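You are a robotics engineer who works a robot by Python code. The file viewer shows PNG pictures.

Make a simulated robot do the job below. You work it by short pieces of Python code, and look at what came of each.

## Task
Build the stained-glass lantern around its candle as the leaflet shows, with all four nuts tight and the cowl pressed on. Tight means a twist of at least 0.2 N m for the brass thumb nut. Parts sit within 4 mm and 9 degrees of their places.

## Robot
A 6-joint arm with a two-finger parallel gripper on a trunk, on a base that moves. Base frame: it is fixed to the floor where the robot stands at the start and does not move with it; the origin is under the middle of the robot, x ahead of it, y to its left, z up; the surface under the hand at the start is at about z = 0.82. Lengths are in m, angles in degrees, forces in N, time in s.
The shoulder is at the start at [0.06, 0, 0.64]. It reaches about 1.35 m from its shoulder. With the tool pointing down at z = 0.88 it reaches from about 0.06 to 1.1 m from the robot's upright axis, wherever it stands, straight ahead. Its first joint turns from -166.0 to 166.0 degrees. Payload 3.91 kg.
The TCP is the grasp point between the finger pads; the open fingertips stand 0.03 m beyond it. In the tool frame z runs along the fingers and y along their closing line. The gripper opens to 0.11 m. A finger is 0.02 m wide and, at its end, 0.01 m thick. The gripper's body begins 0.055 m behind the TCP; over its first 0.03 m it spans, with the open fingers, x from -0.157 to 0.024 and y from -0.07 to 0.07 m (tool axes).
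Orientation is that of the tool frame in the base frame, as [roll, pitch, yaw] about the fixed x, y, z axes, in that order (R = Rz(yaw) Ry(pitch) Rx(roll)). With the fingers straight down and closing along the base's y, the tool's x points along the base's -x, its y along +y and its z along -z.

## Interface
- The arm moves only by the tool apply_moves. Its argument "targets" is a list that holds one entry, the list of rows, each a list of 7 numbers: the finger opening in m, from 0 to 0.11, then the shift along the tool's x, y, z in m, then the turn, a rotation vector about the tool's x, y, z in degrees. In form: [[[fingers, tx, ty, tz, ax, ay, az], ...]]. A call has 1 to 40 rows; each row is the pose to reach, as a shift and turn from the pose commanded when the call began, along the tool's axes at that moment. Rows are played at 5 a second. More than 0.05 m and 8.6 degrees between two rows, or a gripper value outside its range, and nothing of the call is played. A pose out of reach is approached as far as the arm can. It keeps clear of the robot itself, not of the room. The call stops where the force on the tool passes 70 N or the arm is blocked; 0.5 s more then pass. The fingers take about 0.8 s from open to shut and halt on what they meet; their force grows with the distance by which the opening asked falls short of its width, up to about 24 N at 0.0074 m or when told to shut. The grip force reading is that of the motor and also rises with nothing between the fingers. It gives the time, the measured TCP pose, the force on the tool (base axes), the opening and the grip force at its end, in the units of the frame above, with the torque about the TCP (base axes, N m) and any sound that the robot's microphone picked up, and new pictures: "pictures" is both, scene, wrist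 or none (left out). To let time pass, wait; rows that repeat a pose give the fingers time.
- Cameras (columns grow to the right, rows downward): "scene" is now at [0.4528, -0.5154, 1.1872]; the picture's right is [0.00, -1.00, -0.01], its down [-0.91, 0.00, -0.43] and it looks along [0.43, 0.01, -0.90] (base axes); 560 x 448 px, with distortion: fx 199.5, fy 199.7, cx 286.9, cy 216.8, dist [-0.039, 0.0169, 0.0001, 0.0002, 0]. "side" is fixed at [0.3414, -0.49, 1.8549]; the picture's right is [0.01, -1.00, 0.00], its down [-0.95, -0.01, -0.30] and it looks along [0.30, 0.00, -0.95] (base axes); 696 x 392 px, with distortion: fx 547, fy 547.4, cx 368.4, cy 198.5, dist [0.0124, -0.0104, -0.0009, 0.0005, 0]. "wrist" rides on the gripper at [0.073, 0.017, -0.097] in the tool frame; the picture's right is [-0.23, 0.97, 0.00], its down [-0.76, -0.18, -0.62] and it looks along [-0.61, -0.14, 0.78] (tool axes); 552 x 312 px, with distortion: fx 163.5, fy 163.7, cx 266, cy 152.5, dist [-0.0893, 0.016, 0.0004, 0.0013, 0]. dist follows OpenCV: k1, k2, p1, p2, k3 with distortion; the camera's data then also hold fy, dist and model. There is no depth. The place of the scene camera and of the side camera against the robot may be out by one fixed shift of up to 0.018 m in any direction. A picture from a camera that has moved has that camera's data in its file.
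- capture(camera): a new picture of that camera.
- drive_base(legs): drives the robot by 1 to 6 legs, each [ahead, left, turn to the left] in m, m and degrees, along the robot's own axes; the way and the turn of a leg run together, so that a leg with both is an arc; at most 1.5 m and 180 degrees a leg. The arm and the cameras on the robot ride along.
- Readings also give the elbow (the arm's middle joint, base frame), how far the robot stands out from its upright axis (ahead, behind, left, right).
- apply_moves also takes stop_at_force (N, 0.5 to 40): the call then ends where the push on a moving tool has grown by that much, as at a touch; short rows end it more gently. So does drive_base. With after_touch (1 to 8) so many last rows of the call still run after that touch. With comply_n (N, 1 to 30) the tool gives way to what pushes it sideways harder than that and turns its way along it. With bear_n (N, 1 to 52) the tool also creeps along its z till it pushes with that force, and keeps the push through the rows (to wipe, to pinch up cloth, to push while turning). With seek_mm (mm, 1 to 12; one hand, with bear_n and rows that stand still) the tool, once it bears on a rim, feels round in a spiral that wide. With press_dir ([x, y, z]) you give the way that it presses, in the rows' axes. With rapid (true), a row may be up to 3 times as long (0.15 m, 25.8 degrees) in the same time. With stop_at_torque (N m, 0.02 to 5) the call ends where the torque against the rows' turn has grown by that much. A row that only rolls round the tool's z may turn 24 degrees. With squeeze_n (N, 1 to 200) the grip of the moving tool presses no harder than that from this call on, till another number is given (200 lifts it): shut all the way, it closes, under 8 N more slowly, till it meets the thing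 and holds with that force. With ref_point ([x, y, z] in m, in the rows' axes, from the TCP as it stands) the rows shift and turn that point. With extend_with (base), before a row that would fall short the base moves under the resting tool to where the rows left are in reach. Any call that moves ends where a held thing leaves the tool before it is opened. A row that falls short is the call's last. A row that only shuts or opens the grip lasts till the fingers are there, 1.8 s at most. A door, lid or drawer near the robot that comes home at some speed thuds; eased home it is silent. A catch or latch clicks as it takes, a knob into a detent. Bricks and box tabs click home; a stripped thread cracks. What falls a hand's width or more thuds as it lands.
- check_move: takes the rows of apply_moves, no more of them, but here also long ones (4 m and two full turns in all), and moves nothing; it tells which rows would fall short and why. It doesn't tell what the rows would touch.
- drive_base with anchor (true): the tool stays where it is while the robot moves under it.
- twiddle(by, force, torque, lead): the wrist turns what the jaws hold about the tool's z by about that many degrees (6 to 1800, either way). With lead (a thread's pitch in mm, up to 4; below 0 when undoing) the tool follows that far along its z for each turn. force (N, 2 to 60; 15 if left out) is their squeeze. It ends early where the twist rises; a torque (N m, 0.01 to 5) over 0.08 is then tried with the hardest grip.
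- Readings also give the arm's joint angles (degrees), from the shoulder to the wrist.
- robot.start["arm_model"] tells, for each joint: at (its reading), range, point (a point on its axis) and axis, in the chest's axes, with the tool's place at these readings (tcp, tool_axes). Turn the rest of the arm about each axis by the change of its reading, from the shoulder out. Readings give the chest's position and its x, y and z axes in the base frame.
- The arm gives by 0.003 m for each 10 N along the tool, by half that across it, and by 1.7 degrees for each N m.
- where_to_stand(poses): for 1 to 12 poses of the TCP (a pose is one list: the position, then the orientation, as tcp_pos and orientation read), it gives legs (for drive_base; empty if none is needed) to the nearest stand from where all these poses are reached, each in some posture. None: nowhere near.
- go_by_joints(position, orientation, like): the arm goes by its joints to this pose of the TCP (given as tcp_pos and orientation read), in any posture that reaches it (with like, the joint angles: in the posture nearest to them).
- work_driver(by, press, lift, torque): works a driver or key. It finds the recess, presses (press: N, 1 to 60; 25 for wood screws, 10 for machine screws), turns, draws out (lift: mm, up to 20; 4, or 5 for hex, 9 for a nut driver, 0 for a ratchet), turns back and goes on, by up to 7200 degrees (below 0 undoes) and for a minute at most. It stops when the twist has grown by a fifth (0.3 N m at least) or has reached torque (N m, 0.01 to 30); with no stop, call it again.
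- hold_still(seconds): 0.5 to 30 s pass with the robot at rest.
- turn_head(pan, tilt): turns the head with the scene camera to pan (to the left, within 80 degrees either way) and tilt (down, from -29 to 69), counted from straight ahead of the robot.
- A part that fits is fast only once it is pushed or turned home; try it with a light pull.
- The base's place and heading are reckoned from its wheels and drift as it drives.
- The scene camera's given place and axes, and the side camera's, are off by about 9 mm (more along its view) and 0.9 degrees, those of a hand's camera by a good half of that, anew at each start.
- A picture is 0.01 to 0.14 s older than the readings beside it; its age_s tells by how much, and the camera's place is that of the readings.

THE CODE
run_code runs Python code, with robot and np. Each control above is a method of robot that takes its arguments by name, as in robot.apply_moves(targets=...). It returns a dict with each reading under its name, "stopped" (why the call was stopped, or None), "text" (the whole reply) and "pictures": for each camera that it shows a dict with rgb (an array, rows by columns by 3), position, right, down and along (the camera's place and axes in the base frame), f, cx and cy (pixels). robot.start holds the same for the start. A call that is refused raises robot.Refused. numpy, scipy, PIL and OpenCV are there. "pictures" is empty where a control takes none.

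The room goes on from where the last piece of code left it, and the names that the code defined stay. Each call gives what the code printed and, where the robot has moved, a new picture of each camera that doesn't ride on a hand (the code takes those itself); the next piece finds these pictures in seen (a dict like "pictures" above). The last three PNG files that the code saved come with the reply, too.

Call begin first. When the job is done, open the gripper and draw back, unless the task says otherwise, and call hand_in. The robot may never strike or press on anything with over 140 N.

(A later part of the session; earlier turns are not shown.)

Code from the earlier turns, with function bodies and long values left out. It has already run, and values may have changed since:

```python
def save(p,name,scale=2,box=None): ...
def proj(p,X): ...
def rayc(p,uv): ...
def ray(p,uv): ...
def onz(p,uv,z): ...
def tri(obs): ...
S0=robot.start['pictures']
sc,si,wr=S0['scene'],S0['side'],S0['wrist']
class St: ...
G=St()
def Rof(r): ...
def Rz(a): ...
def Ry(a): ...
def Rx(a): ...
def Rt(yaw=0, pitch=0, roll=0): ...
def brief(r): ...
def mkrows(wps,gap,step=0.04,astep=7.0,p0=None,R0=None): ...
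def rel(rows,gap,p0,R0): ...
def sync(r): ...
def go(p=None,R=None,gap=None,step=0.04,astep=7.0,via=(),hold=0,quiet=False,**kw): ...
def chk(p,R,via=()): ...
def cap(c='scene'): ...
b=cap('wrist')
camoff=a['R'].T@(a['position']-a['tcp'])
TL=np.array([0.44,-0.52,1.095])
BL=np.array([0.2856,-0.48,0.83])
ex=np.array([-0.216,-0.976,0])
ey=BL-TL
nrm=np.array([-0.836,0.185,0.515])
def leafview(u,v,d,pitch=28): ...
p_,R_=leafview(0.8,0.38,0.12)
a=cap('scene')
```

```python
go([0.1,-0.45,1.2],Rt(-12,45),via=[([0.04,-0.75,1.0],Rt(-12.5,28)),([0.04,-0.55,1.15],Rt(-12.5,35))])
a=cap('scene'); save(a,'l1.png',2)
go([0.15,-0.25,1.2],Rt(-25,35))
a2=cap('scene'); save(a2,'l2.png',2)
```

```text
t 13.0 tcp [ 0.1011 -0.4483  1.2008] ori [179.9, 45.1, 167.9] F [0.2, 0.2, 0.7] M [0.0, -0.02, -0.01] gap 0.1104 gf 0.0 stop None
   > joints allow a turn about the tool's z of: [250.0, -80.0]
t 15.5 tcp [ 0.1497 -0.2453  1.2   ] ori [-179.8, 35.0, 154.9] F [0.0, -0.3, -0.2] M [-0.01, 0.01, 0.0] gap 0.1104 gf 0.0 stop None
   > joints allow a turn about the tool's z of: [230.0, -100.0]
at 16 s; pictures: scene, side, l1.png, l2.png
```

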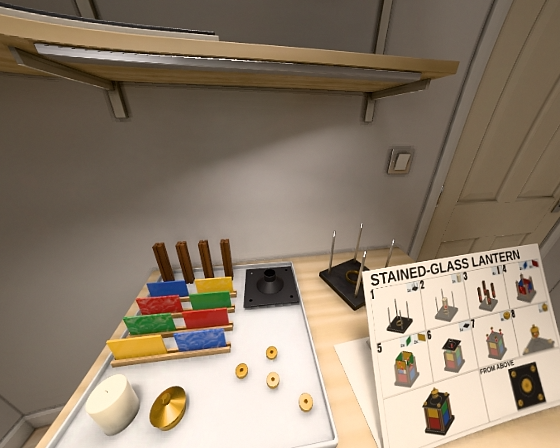

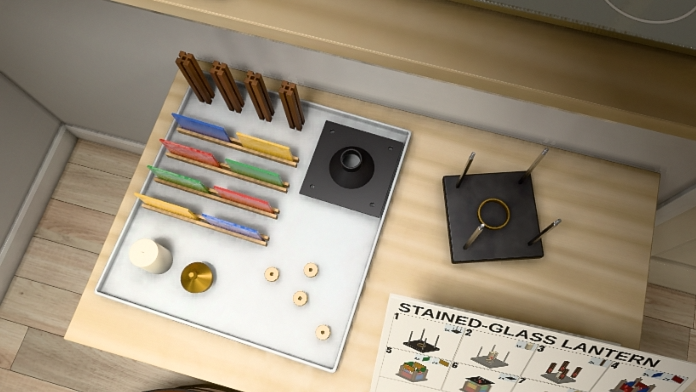

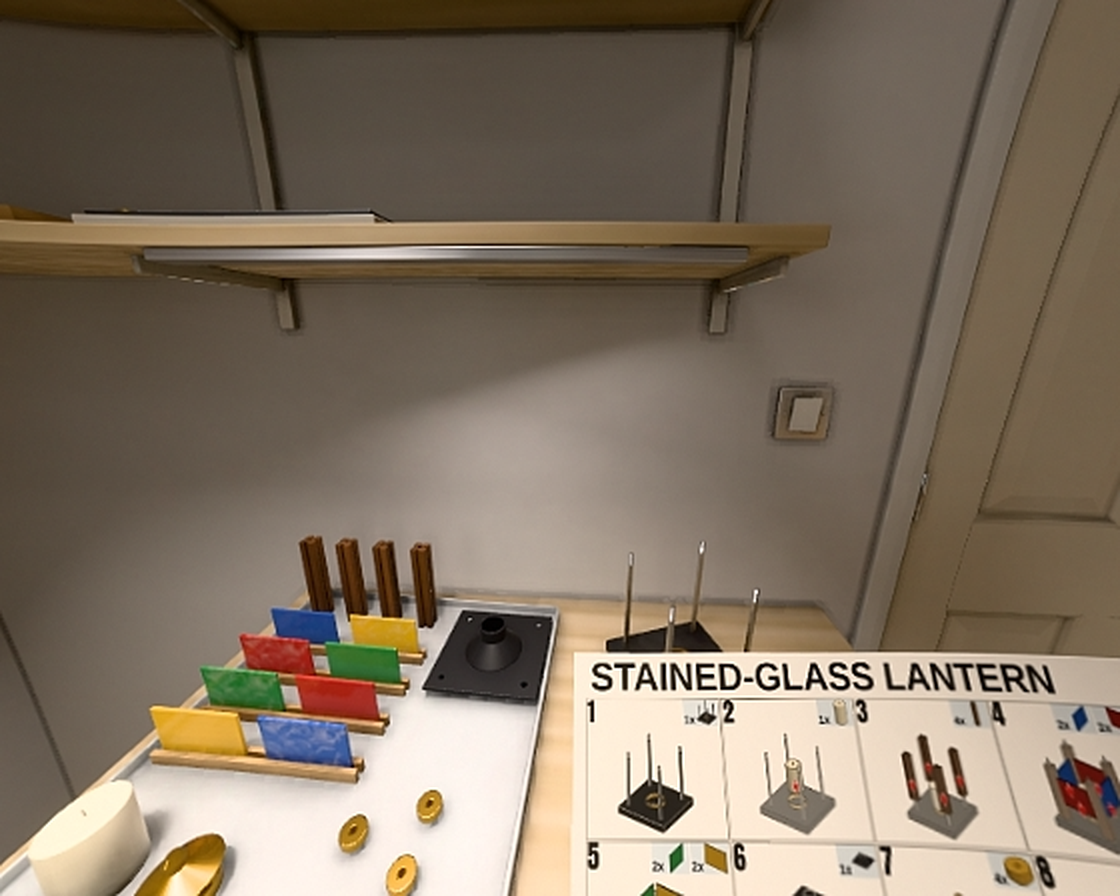

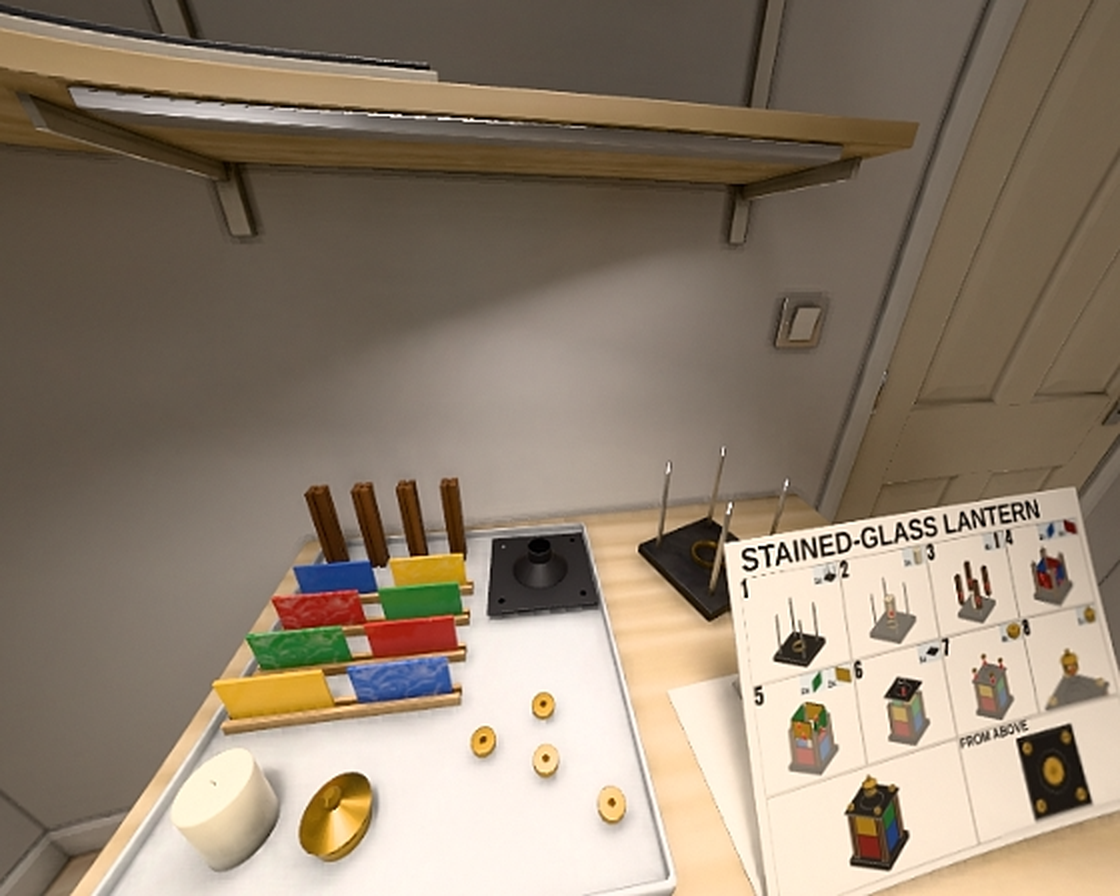

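```python
def h(*x): return tuple(v/2-0.25 for v in x)
print('shelf right front lower',tri([(a,h(829,247)),(a2,h(913,149))]))
print('lamp left',tri([(a,h(146,261)),(a2,h(76,108))]))
print('lamp right',tri([(a,h(747,261)),(a2,h(842,160))]))
print('bracket L bottom',tri([(a,h(289,329)),(a2,h(244,236))]))
print('bracket R bottom',tri([(a,h(717,333)),(a2,h(736,243))]))
print('bracket L tip',tri([(a,h(139,274)),(a2,h(40,130))]))
print('bracket L root',tri([(a,h(277,291)),(a2,h(222,180))]))
print('bracket R tip',tri([(a,h(781,275)),(a2,h(851,178))]))
print('switch',tri([(a,h(805,413)),(a2,h(803,323))]))
print(G.last['text'])
```

```text
shelf right front lower (array([ 0.5251, -0.7792,  1.4041]), [array([-0.1,  1. ]), array([ 0.4, -1.1])])
lamp left (array([ 0.6951, -0.1364,  1.3999]), [array([-0.1, -0.2]), array([0.3, 0.4])])
lamp right (array([ 0.5445, -0.7086,  1.3927]), [array([-0. ,  0.6]), array([ 0.1, -0.7])])
bracket L bottom (array([ 0.9362, -0.1508,  1.3282]), [array([-0. , -0.1]), array([0.1, 0.1])])
bracket R bottom (array([ 0.7721, -0.8231,  1.3188]), [array([-0. ,  0.2]), array([ 0. , -0.2])])
bracket L tip (array([ 0.7427, -0.0953,  1.392 ]), [array([-0.1, -0.2]), array([0.4, 0.5])])
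bracket L root (array([ 0.9184, -0.1514,  1.3863]), [array([-0.1, -0.2]), array([0.2, 0.4])])
bracket R tip (array([ 0.5716, -0.7686,  1.3846]), [array([-0.1,  0.5]), array([ 0.1, -0.6])])
switch (array([ 0.7323, -0.9757,  1.1901]), [array([-0. ,  0.5]), array([-0. , -0.5])])
clock: 15.5
tcp_pos: [0.1497, -0.2453, 1.2]
orientation: [-179.8, 35.0, 154.9]
wrist_force: [0.0, -0.3, -0.2]
moment: [-0.01, 0.01, 0.0]
finger_gap: 0.1104
grasp_force: 0.0
joint angles: [95.6, -35.4, 0.0, 106.8, 32.8, 94.5, -63.6]
elbow: [0.0911, 0.3047, 1.1523]
joints allow a turn about the tool's z of: [230.0, -100.0]
robot x, y, heading: [-0.001, -0.0025, -0.3]
stands out: [0.305, 0.305, 0.389, 0.316]
chest position: [0.0603, 0.0016, 0.6394]
chest axes: [[1.0, 0.0, -0.0011], [0.0, 1.0, -0.001], [0.0011, 0.001, 1.0]]
head pan, tilt: [0.1, -28.6]
at 16 s; pictures: none, as the robot has not moved
```

```python
r=robot.hold_still(seconds=0.5); brief(r); print(G.p)
go([0.45,-0.25,1.1],Rt(-14,0),via=[([0.3,-0.25,1.15],Rt(-14,15))],hold=2)
a=cap('scene'); b=cap('wrist'); s_=cap('side')
save(a,'l1.png',2); save(b,'l2.png',2); save(s_,'l3.png',2)
print(G.last['text'])
```

```text
t 16.0 tcp [ 0.149  -0.2471  1.1995] ori [-179.8, 35.0, 154.9] F [-0.1, -0.2, 0.5] M [0.0, 0.04, 0.01] gap 0.1104 gf 0.2 stop None
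   > mean force: [-0.5, 0.11, -0.2]
[ 0.15 -0.25  1.2 ]
t 19.4 tcp [ 0.4483 -0.2475  1.1015] ori [-179.7, 0.2, 165.7] F [-0.4, 0.4, 0.1] M [0.0, 0.0, -0.02] gap 0.1104 gf 0.1 stop None
   > mean force: [0.17, -0.09, -0.03]
   > joints allow a turn about the tool's z of: [190.0, -150.0]
clock: 19.4
tcp_pos: [0.4483, -0.2475, 1.1015]
orientation: [-179.7, 0.2, 165.7]
wrist_force: [-0.4, 0.4, 0.1]
mean force: [0.17, -0.09, -0.03]
moment: [0.0, 0.0, -0.02]
finger_gap: 0.1104
grasp_force: 0.1
joint angles: [32.6, -12.9, 0.0, 99.4, -0.2, 93.2, -18.3]
elbow: [-0.0132, 0.0471, 1.2278]
joints allow a turn about the tool's z of: [190.0, -150.0]
robot x, y, heading: [-0.001, -0.0025, -0.3]
stands out: [0.613, 0.305, 0.305, 0.322]
chest position: [0.0606, 0.0003, 0.6397]
chest axes: [[1.0, 0.0, -0.0017], [0.0, 1.0, 0.0005], [0.0017, -0.0005, 1.0]]
head pan, tilt: [0.1, -28.6]
at 19 s; pictures: scene, side, l1.png, l2.png, l3.png
```

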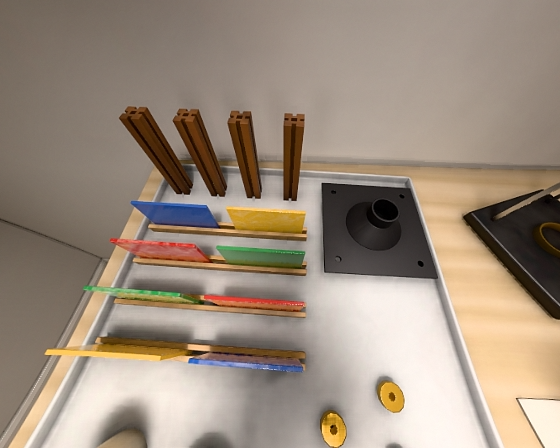

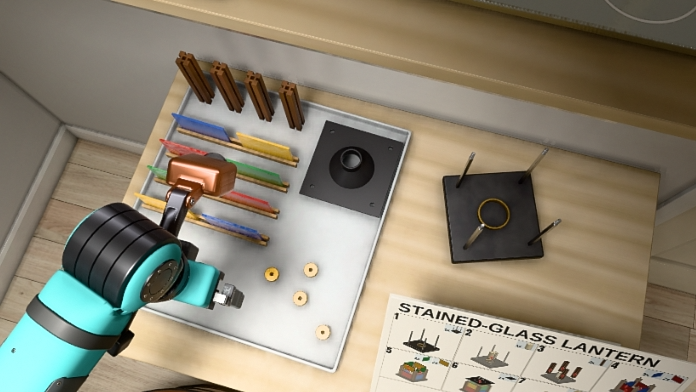

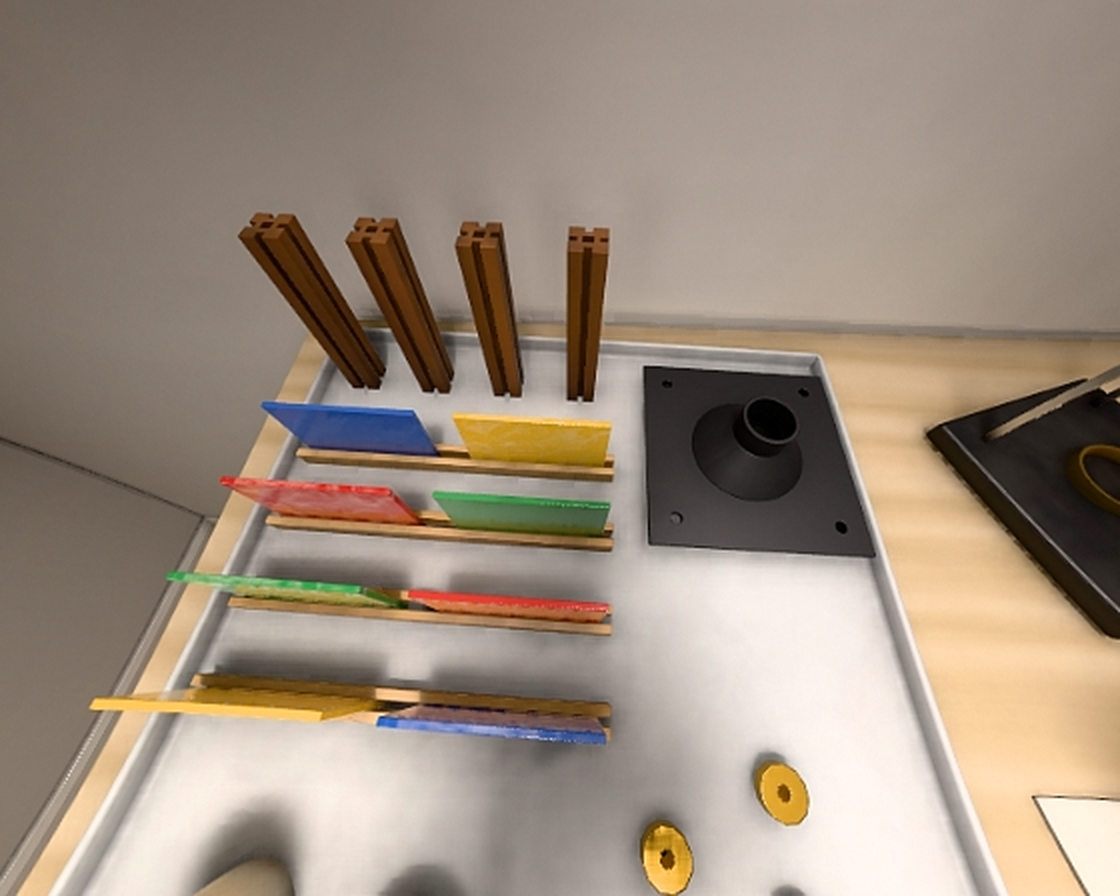

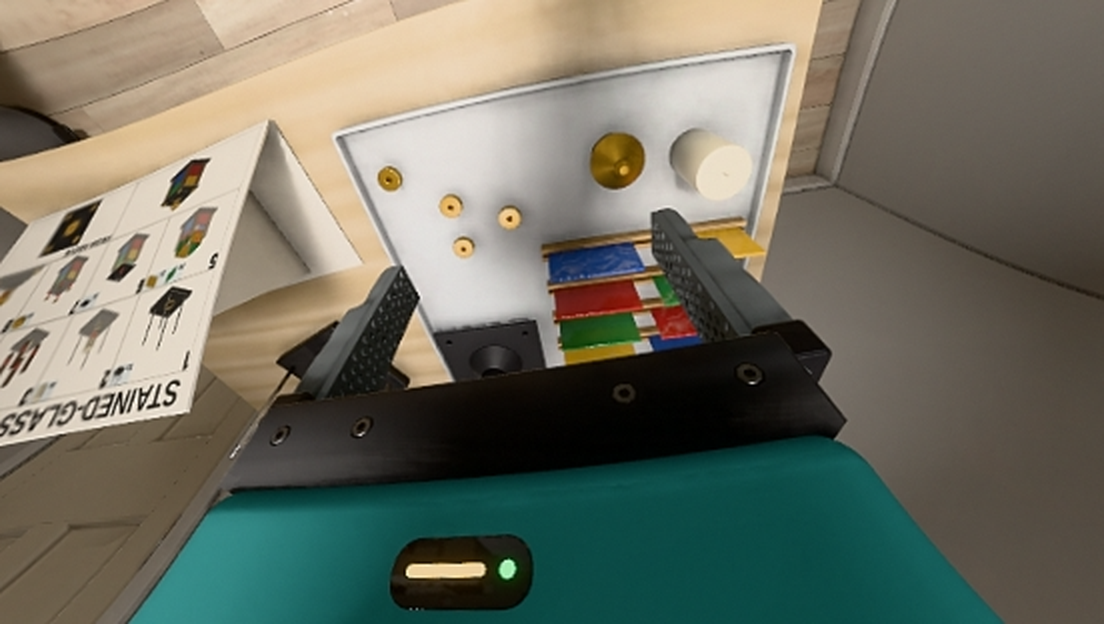

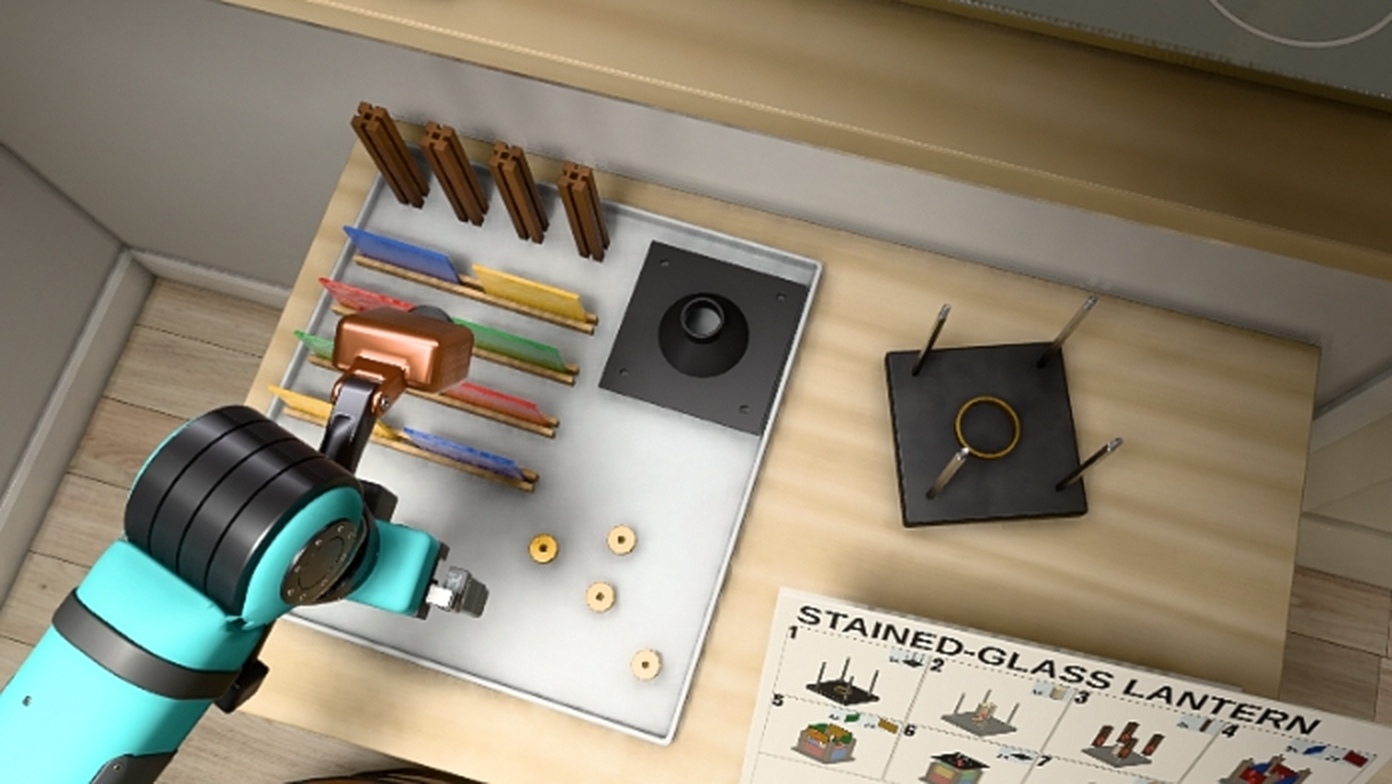

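```python
def head(pan,tilt,quiet=False):
    r=robot.turn_head(pan=pan,tilt=tilt); G.last=r
    p=r['pictures']['scene']; R=Rof(r)
    if not quiet: print(r['head pan, tilt'],'cam in tool',R.T@(p['position']-np.array(r['tcp_pos'])),'along',R.T@p['along'],'right',R.T@p['right'],r['stopped'],r['wrist_force'])
    return r
ims=[]
for pt in [(0,0),(-40,0),(-80,0),(-80,20),(-80,-29)]:
    head(*pt); a=cap('scene'); s_=cap('side'); ims.append(s_['rgb'][120:392,0:348])
ims.append(np.zeros_like(ims[0]))
save(np.vstack([np.hstack(ims[:3]),np.hstack(ims[3:])]),'l1.png',1.5)
```

```text
[0.1, 0.0] cam in tool [-0.1101  0.0016 -0.0089] along [-0.0011  0.0007  1.    ] right [-0.0003 -1.      0.0006] None [-0.7, -0.2, 0.0]
[-39.9, 0.0] cam in tool [-0.11   -0.0759 -0.037 ] along [-0.001  -0.6418  0.7669] right [ 0.0002 -0.7669 -0.6418] None [0.3, -1.0, 0.3]
[-80.1, 0.0] cam in tool [-0.1101 -0.1175 -0.1088] along [-0.0006 -0.9851  0.1719] right [ 0.0007 -0.1718 -0.9851] None [-0.8, 0.5, -0.3]
[-80.1, 19.9] cam in tool [-0.0674 -0.1187 -0.1086] along [ 0.3405 -0.9262  0.1617] right [ 0.0006 -0.1717 -0.9851] None [-0.1, 0.6, -0.2]
[-80.1, -28.7] cam in tool [-0.165  -0.0909 -0.1135] along [-0.481  -0.8637  0.1503] right [ 0.0006 -0.1717 -0.9851] None [-0.1, 0.1, -0.6]
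at 26 s; pictures: scene, side, l1.png
```

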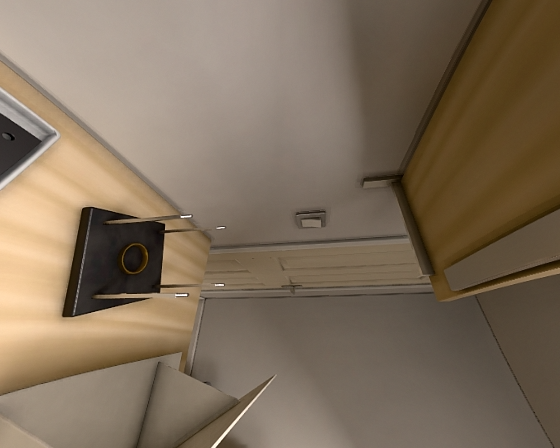

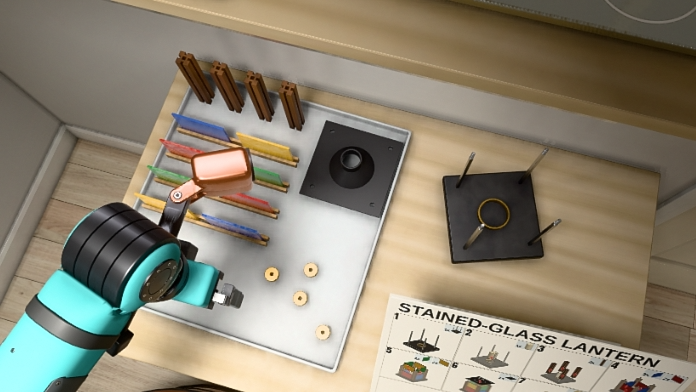

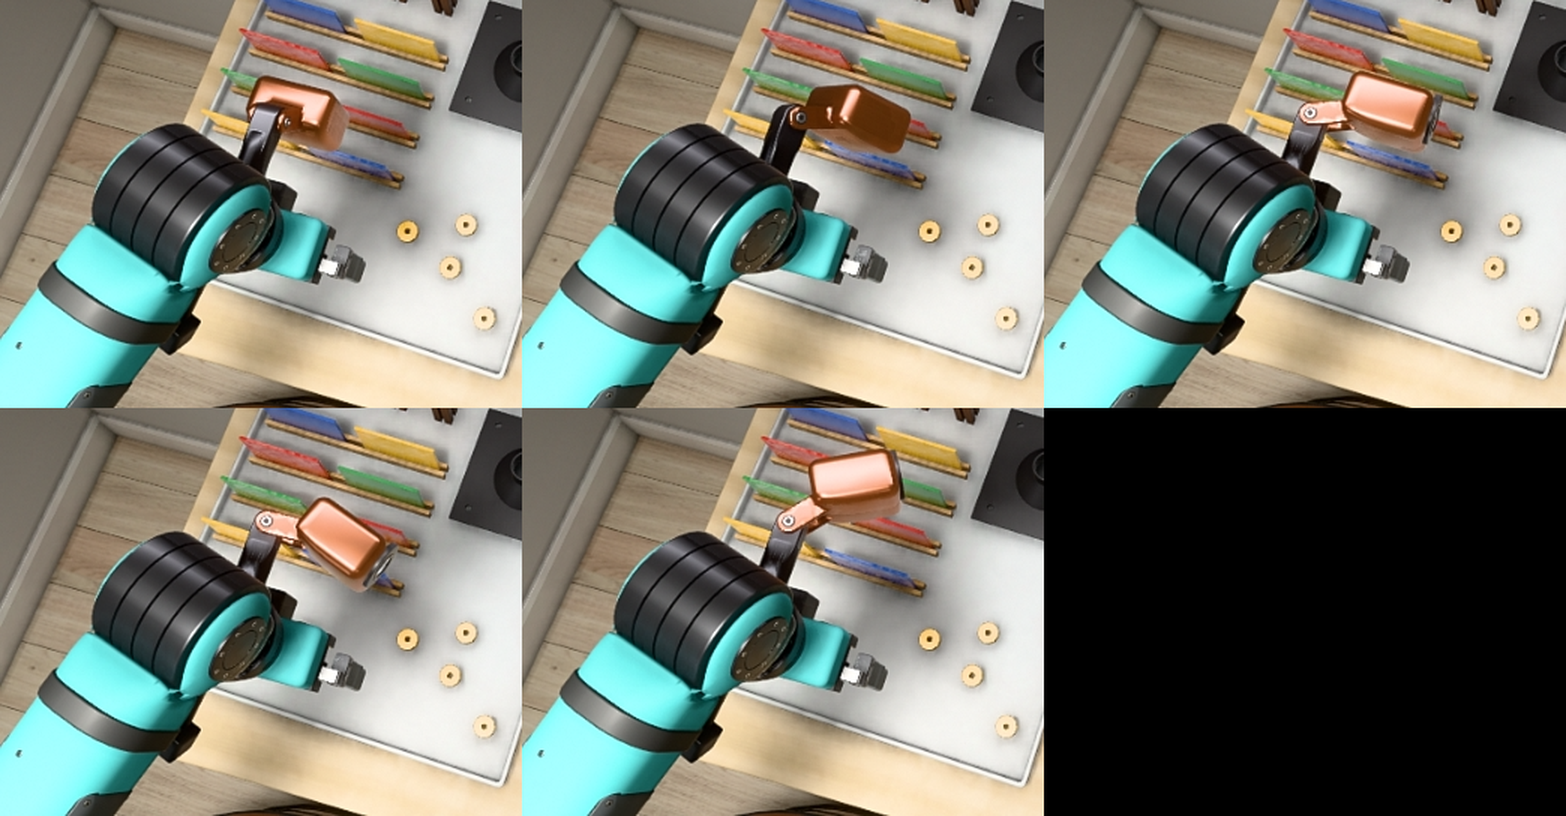

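```python
WA=-13.7; eu=Rz(WA)[:,0]; ev=Rz(WA)[:,1]
def uv2(u,v,z): return eu*u+ev*v+np.array([0,0,z])
def boxpts(lo,hi,s=0.008):
    ax=[np.linspace(l,h_,max(2,int(np.ceil((h_-l)/s))+1)) for l,h_ in zip(lo,hi)]
    g=np.stack(np.meshgrid(*ax,indexing='ij'),-1).reshape(-1,3)
    m=np.zeros(len(g),bool)
    for k in range(3): m|=(g[:,k]==ax[k][0])|(g[:,k]==ax[k][-1])
    return g[m]
def headframe(pan,tilt):
    a=np.array([np.sin(np.radians(tilt)),np.cos(np.radians(tilt))*np.sin(np.radians(pan)),np.cos(np.radians(tilt))*np.cos(np.radians(pan))])
    r=np.array([0,-np.cos(np.radians(pan)),np.sin(np.radians(pan))]); d=np.cross(a,r)
    return np.stack([a,d,r],1)
PIV=np.array([-0.085,0,-0.13])
def handpts(gap,hd):
    P={}
    f=boxpts([-0.01,gap/2,-0.0],[0.01,gap/2+0.011,0.03],0.005); f2=boxpts([-0.012,gap/2,-0.055],[0.012,gap/2+0.018,0.0],0.006)
    f=np.vstack([f,f2]); P['fingers']=np.vstack([f,f*[1,-1,1]])
    P['body']=np.vstack([boxpts([-0.024,-0.07,-0.12],[0.024,0.07,-0.055]),boxpts([-0.04,-0.04,-0.16],[0.04,0.04,-0.11],0.015)])
    P['wcam']=boxpts([0.03,-0.012,-0.135],[0.098,0.046,-0.08])
    H=headframe(*hd)
    P['head']=np.vstack([PIV+boxpts([0.035,-0.052,-0.04],[0.12,0.002,0.04])@H.T,PIV+boxpts([-0.015,-0.02,-0.015],[0.06,0.02,0.015])@np.eye(3),PIV+boxpts([0,-0.015,-0.015],[0.04,0.015,0.015])@H.T])
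    return P
OB={}
def obox(name,c,half,R=np.eye(3)): OB[name]=(np.array(c,float),np.array(half,float),R)
obox('wall',uv2(0.95+0.1,-0.3,1.2),[0.1,2,1.2],Rz(WA))
obox('table',uv2(0.62,-0.28,0.41),[0.34,0.58,0.412],Rz(WA))
obox('shelf',uv2(0.822,0.0,1.415),[0.13,0.64,0.012],Rz(WA))
obox('lamp',uv2(0.72,-0.265,1.397),[0.022,0.30,0.008],Rz(WA))
for v_ in (0.078,-0.613):
    obox('brk%d'%(v_>0),uv2(0.845,v_,1.393),[0.11,0.008,0.011],Rz(WA)); obox('upr%d'%(v_>0),uv2(0.942,v_,1.5),[0.012,0.012,0.185],Rz(WA))
obox('switch',[0.7323,-0.9757,1.19],[0.012,0.045,0.045],Rz(WA))
eyn=ey/np.linalg.norm(ey); nn=np.cross(ex,eyn); nn/=np.linalg.norm(nn); exn=np.cross(eyn,nn)
obox('easel',TL+ex*0.22+ey/2,[0.225,0.158,0.006],np.stack([exn,eyn,nn],1))
obox('easelback',uv2(0.50,-0.62,0.9),[0.06,0.18,0.08],Rz(WA))
for n_,c in zip('ABCD',[(0.683,-0.663),(0.689,-0.784),(0.557,-0.668),(0.562,-0.789)]): obox('rod'+n_,[*c,0.92],[0.004,0.004,0.1])
for i,c in enumerate([(0.885,-0.152),(0.868,-0.215),(0.85,-0.277),(0.827,-0.3425)]): obox('post%d'%i,[*c,0.90],[0.014,0.014,0.08],Rz(WA))
obox('panes',uv2(0.72,-0.03,0.86),[0.11,0.125,0.04],Rz(WA))
def sdf(P,ob):
    c,hf,R=ob; q=np.abs((P-c)@R)-hf
    return np.linalg.norm(np.maximum(q,0),axis=1)+np.minimum(q.max(1),0)
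SH=np.array([0.06,0,0.64])
def armpts(p,R):
    w=p-0.205*R[:,2]; d=w-SH; L=np.linalg.norm(d); l1,l2=0.595,0.549
    x=(l1*l1-l2*l2+L*L)/(2*L); y=np.sqrt(max(l1*l1-x*x,0)); e1=d/L; e2=np.array([0,0,1.])-e1*e1[2]; e2/=np.linalg.norm(e2)
    e=SH+e1*x+e2*y
    fa=e+(w-e)*np.linspace(0,1,25)[:,None]; ua=SH+(e-SH)*np.linspace(0,1,25)[:,None]
    ax=np.cross(w-e,R[:,2]); ax/=np.linalg.norm(ax)+1e-9
    return {'wrist':(np.array([w,w+ax*0.025,w-ax*0.025,w+0.05*R[:,2]]),0.05),'forearm':(fa,0.055),'upper':(ua,0.07)}
def clear(p,R,gap=None,hd=None,skip=(),held=None,n=4,show=True):
    gap=G.gap if gap is None else gap; hd=G.last['head pan, tilt'] if hd is None else hd
    p=np.asarray(p,float)
    parts={k:(p+v@R.T,0) for k,v in handpts(gap,hd).items()}; parts.update(armpts(p,R))
    if held is not None: parts['held']=(p+held@R.T,0)
    out=[]
    for k,(P,rad) in parts.items():
        for o,ob in OB.items():
            if o in skip or (k,o) in skip: continue
            out.append((round(float(sdf(P,ob).min()-rad),4),k,o))
    out.sort()
    if show: print(out[:n])
    return out
def pathclear(p,R,via=(),show=True,**kw):
    best={}
    for pi,Ri in mkrows(list(via)+[(np.asarray(p,float),R)],0,0.015,4):
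        for d,k,o in clear(pi,Ri,show=False,**kw)[:6]:
            if d<best.get((k,o),9): best[(k,o)]=d
    out=sorted((d,k,o) for (k,o),d in best.items())
    if show: print('path',out[:4])
    return out
def sgo(p=None,R=None,via=(),margin=0.012,skip=(),held=None,resync=True,**kw):
    if resync: sync(G.last)
    p=G.p if p is None else np.asarray(p,float); R=G.R if R is None else R
    out=pathclear(p,R,via,show=False,skip=skip,held=held,gap=kw.get('gap'))
    if out[0][0]<margin: raise RuntimeError('too near: %s'%out[:4])
    return go(p,R,via=via,**kw)
print(armpts(np.array(G.last['tcp_pos']),Rof(G.last))['forearm'][0][0],G.last['elbow'])
head(0,0)
CAL=[]
for p_,yaw in [((0.55,-0.33,1.03),-14),((0.55,-0.33,1.03),60),((0.62,-0.33,1.03),125),((0.62,-0.30,1.05),20),((0.62,-0.28,1.03),-90),((0.68,-0.36,1.03),-165)]:
    sgo(p_,Rt(yaw),hold=3)
    CAL.append((cap('scene'),cap('wrist')))
save(np.vstack([np.hstack([c[0]['rgb'] for c in CAL[:3]]),np.hstack([c[0]['rgb'] for c in CAL[3:]])]),'l1.png',1)
save(np.vstack([np.hstack([c[1]['rgb'] for c in CAL[:3]]),np.hstack([c[1]['rgb'] for c in CAL[3:]])]),'l2.png',1)
```

```text
[-0.011   0.0453  1.229 ] [-0.0132, 0.0471, 1.2278]
[0.1, -0.1] cam in tool [-0.1103  0.0017 -0.0088] along [-0.0023  0.0009  1.    ] right [-0.0003 -1.      0.0009] None [-0.5, 0.6, -0.4]
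t 30.2 tcp [ 0.5535 -0.329   1.0289] ori [179.8, 0.2, 166.2] F [-0.4, 0.2, 0.1] M [0.0, 0.0, 0.01] gap 0.1104 gf 0.0 stop None
   > mean force: [0.5, -0.31, -0.15]
   > joints allow a turn about the tool's z of: [190.0, -150.0]
t 33.0 tcp [ 0.5494 -0.3293  1.0301] ori [179.7, -0.1, -119.8] F [-0.1, 0.4, 0.0] M [0.0, -0.01, -0.02] gap 0.1104 gf 0.0 stop None
   > mean force: [0.01, -0.1, 0.19]
   > joints allow a turn about the tool's z of: [260.0, -70.0]
t 35.9 tcp [ 0.6203 -0.3322  1.0285] ori [-179.8, 0.0, -55.2] F [0.6, 0.2, 0.4] M [0.0, 0.02, 0.0] gap 0.1104 gf 0.0 stop None
   > mean force: [0.49, 0.29, 0.34]
   > joints allow a turn about the tool's z of: [320.0, -10.0]
t 39.5 tcp [ 0.6189 -0.2987  1.0506] ori [-179.8, -0.2, -160.0] F [-0.2, 0.2, 0.2] M [0.01, 0.0, 0.02] gap 0.1104 gf 0.0 stop None
   > mean force: [0.17, 0.14, 0.24]
   > joints allow a turn about the tool's z of: [220.0, -120.0]
t 43.4 tcp [ 0.6189 -0.2797  1.0309] ori [179.9, 0.0, 90.1] F [-0.8, 0.1, -0.4] M [0.01, 0.02, 0.0] gap 0.1104 gf 0.1 stop None
   > mean force: [-0.06, -0.3, -0.18]
   > joints allow a turn about the tool's z of: [100.0, -230.0]
t 46.4 tcp [ 0.6823 -0.3617  1.0292] ori [-179.8, 0.2, 14.7] F [0.0, 0.1, -0.4] M [-0.02, 0.01, 0.03] gap 0.1104 gf 0.1 stop None
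   > mean force: [0.24, -0.19, 0.28]
   > joints allow a turn about the tool's z of: [30.0, -300.0]
at 46 s; pictures: scene, side, l1.png, l2.png
```

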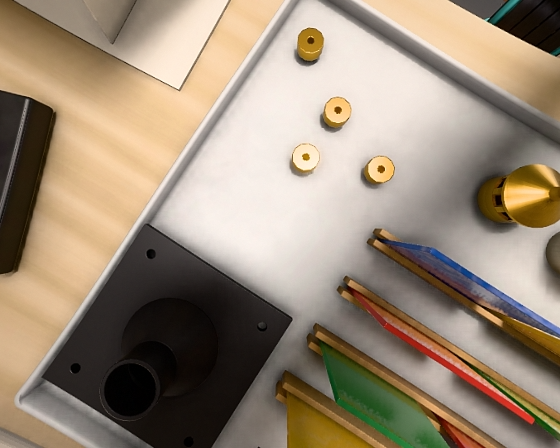

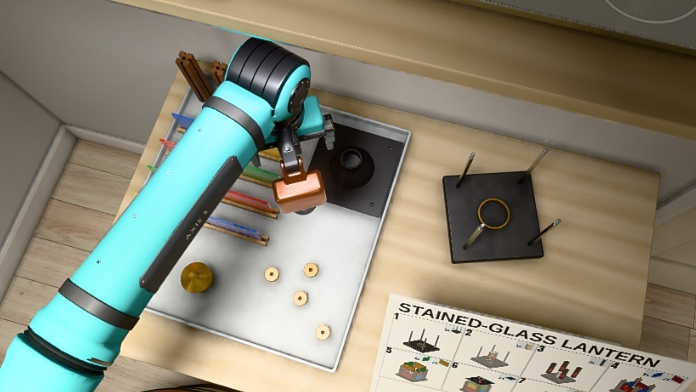

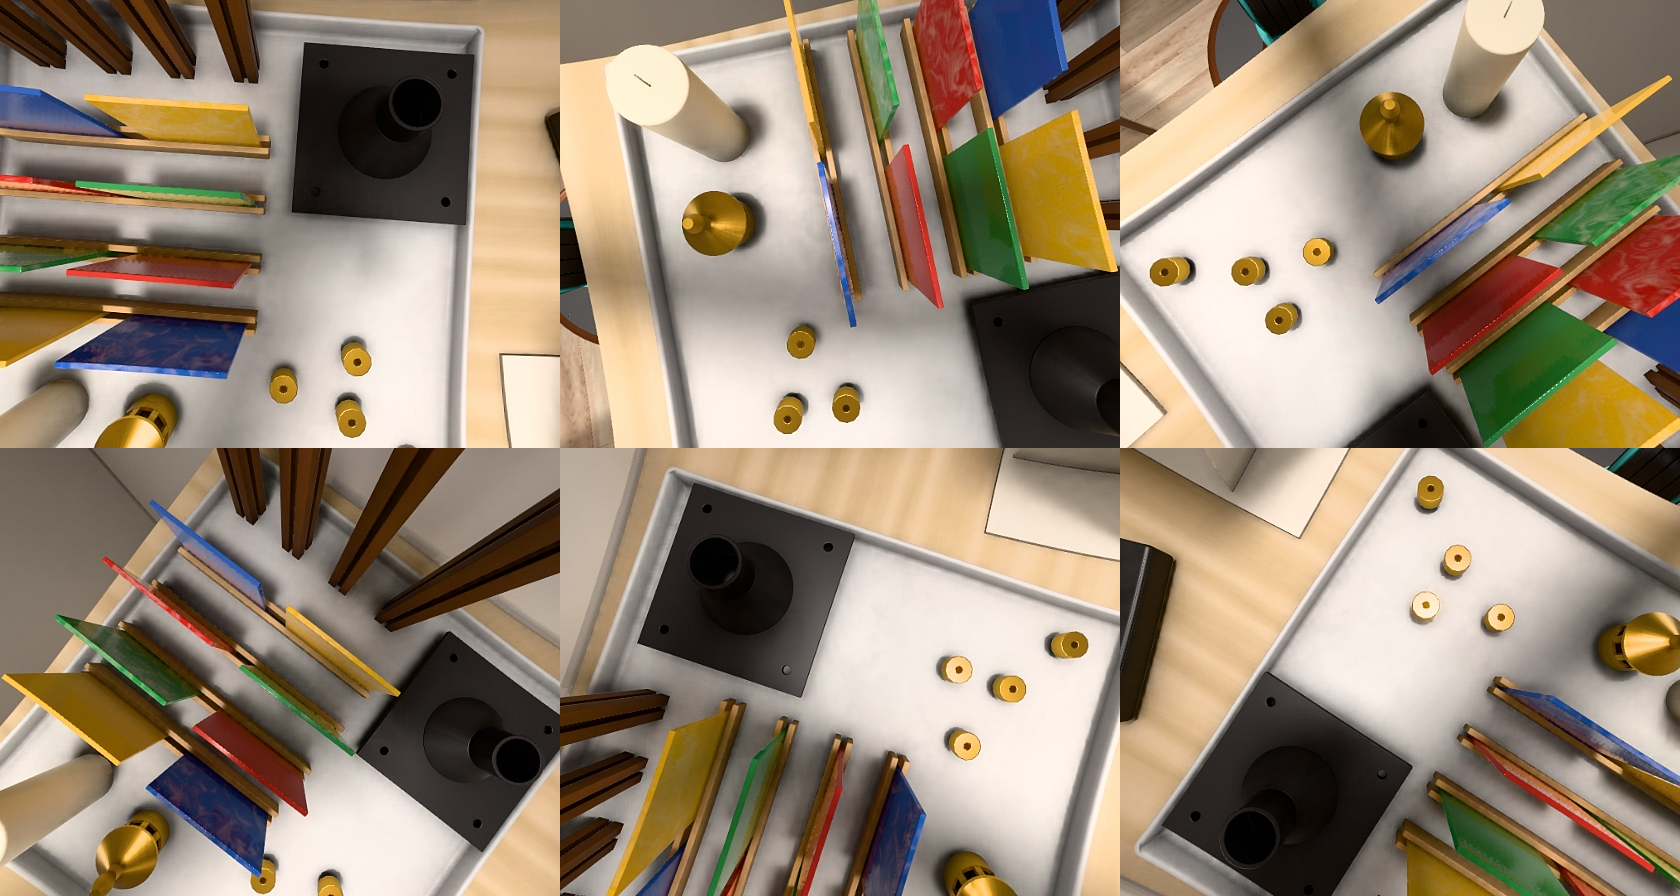

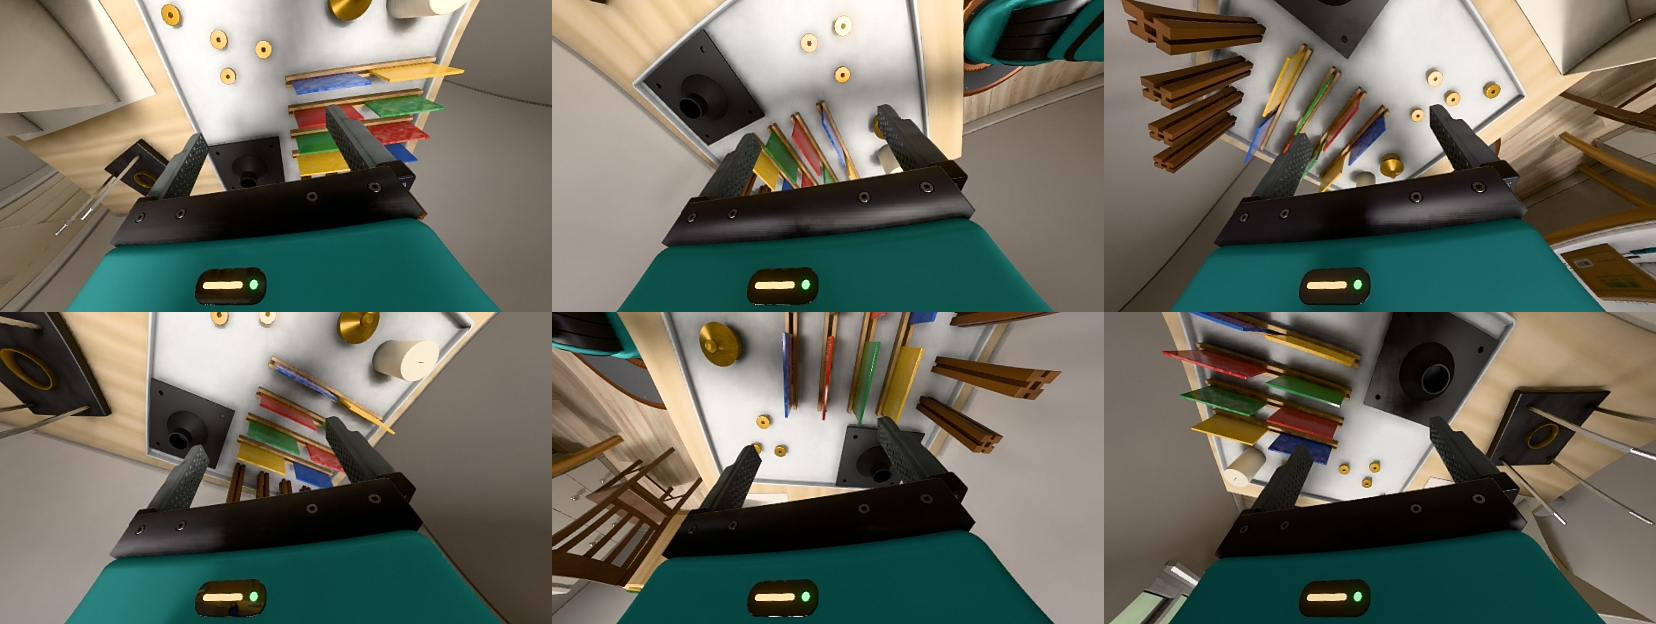

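```python
CAL2=[]
for p_,yaw,via in [((0.63,-0.56,1.075),-87,[((0.66,-0.40,1.075),Rt(-87))]),((0.62,-0.65,1.08),-87,[]),((0.56,-0.72,1.08),0,[]),((0.62,-0.80,1.08),80,[((0.58,-0.72,1.08),Rt(60))]),((0.6,-0.66,1.08),50,[])]:
    sgo(p_,Rt(yaw),via=via,hold=3)
    CAL2.append((cap('scene'),cap('wrist')))
z_=np.zeros_like(CAL2[0][0]['rgb']); zw=np.zeros_like(CAL2[0][1]['rgb'])
save(np.vstack([np.hstack([c[0]['rgb'] for c in CAL2[:3]]),np.hstack([c[0]['rgb'] for c in CAL2[3:]]+[z_])]),'l1.png',1)
save(np.vstack([np.hstack([c[1]['rgb'] for c in CAL2[:3]]),np.hstack([c[1]['rgb'] for c in CAL2[3:]]+[zw])]),'l2.png',1)
```

```text
t 51.0 tcp [ 0.6317 -0.5606  1.0738] ori [179.7, -0.1, 93.3] F [-0.4, 0.0, 1.3] M [-0.01, 0.0, 0.01] gap 0.1104 gf 0.0 stop None
   > mean force: [-0.11, -0.4, 0.53]
   > joints allow a turn about the tool's z of: [130.0, -210.0]
t 52.4 tcp [ 0.6191 -0.6481  1.0818] ori [-179.9, -0.1, 93.2] F [-0.3, 0.5, 0.5] M [-0.03, 0.01, 0.01] gap 0.1104 gf 0.0 stop None
   > mean force: [-0.39, -0.51, 0.62]
   > joints allow a turn about the tool's z of: [130.0, -200.0]
t 55.7 tcp [ 0.5592 -0.7196  1.0815] ori [-179.7, -0.2, 179.6] F [0.9, -0.1, 0.2] M [-0.02, 0.01, -0.02] gap 0.1104 gf 0.0 stop None
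   > mean force: [-0.17, -0.15, 0.39]
   > joints allow a turn about the tool's z of: [210.0, -100.0]
Traceback (most recent call last):
  File "code13", line 4, in <module>
    sgo(p_,Rt(yaw),via=via,hold=3)
    ~~~^^^^^^^^^^^^^^^^^^^^^^^^^^^
  File "code12", line 75, in sgo
    if out[0][0]<margin: raise RuntimeError('too near: %s'%out[:4])
                         ^^^^^^^^^^^^^^^^^^^^^^^^^^^^^^^^^^^^^^^^^^
RuntimeError: too near: [(-0.0585, 'forearm', 'easel'), (-0.0566, 'upper', 'table'), (0.0092, 'upper', 'easel'), (0.026, 'forearm', 'easelback')]
at 56 s; pictures: scene, side
```

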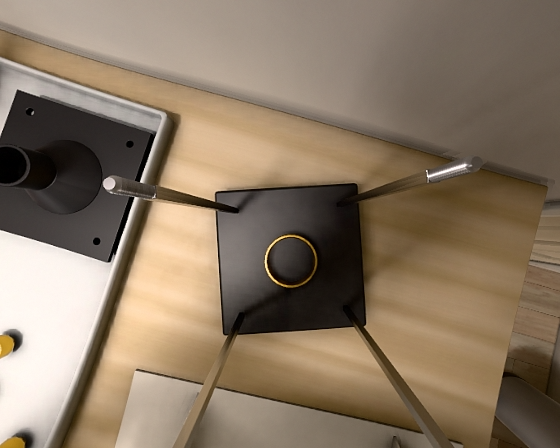

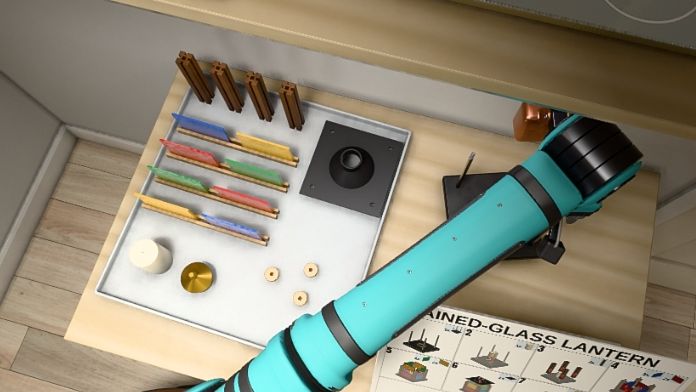

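```python
print(G.last['text']); clear(G.p,G.R,n=6); print(armpts(G.p,G.R)['forearm'][0][0])
print(onz(S0['side'],[(65,339),(660,173),(181,58)],0.82)@np.stack([eu,ev],1))
save(np.hstack([c[0]['rgb'] for c in CAL2[:3]]),'l1.png',1)
save(np.hstack([c[1]['rgb'] for c in CAL2[:3]]),'l2.png',1)
save(CAL2[2][0],'l3.png',4,(80,130,500,350))
```

```text
clock: 55.7
tcp_pos: [0.5592, -0.7196, 1.0815]
orientation: [-179.7, -0.2, 179.6]
wrist_force: [0.9, -0.1, 0.2]
mean force: [-0.17, -0.15, 0.39]
moment: [-0.02, 0.01, -0.02]
finger_gap: 0.1104
grasp_force: 0.0
joint angles: [55.3, 31.1, 0.0, 46.1, -0.3, 102.5, -55.1]
elbow: [0.2602, -0.2842, 1.1245]
joints allow a turn about the tool's z of: [210.0, -100.0]
robot x, y, heading: [-0.001, -0.0025, -0.3]
stands out: [0.686, 0.305, 0.305, 0.79]
chest position: [0.0633, -0.0022, 0.6397]
chest axes: [[1.0, 0.0, -0.0035], [0.0, 1.0, 0.0037], [0.0035, -0.0037, 1.0]]
head pan, tilt: [0.1, -0.1]
[(0.0312, 'fingers', 'rodC'), (0.0318, 'fingers', 'rodD'), (0.0367, 'upper', 'table'), (0.0475, 'forearm', 'lamp'), (0.0483, 'forearm', 'easel'), (0.0504, 'forearm', 'brk0')]
[ 0.2612 -0.2892  1.1194]
[[ 0.3649  0.1571]
 [ 0.9578 -0.8693]
 [ 0.9706  0.1532]]
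at 56 s; pictures: l1.png, l2.png, l3.png
```

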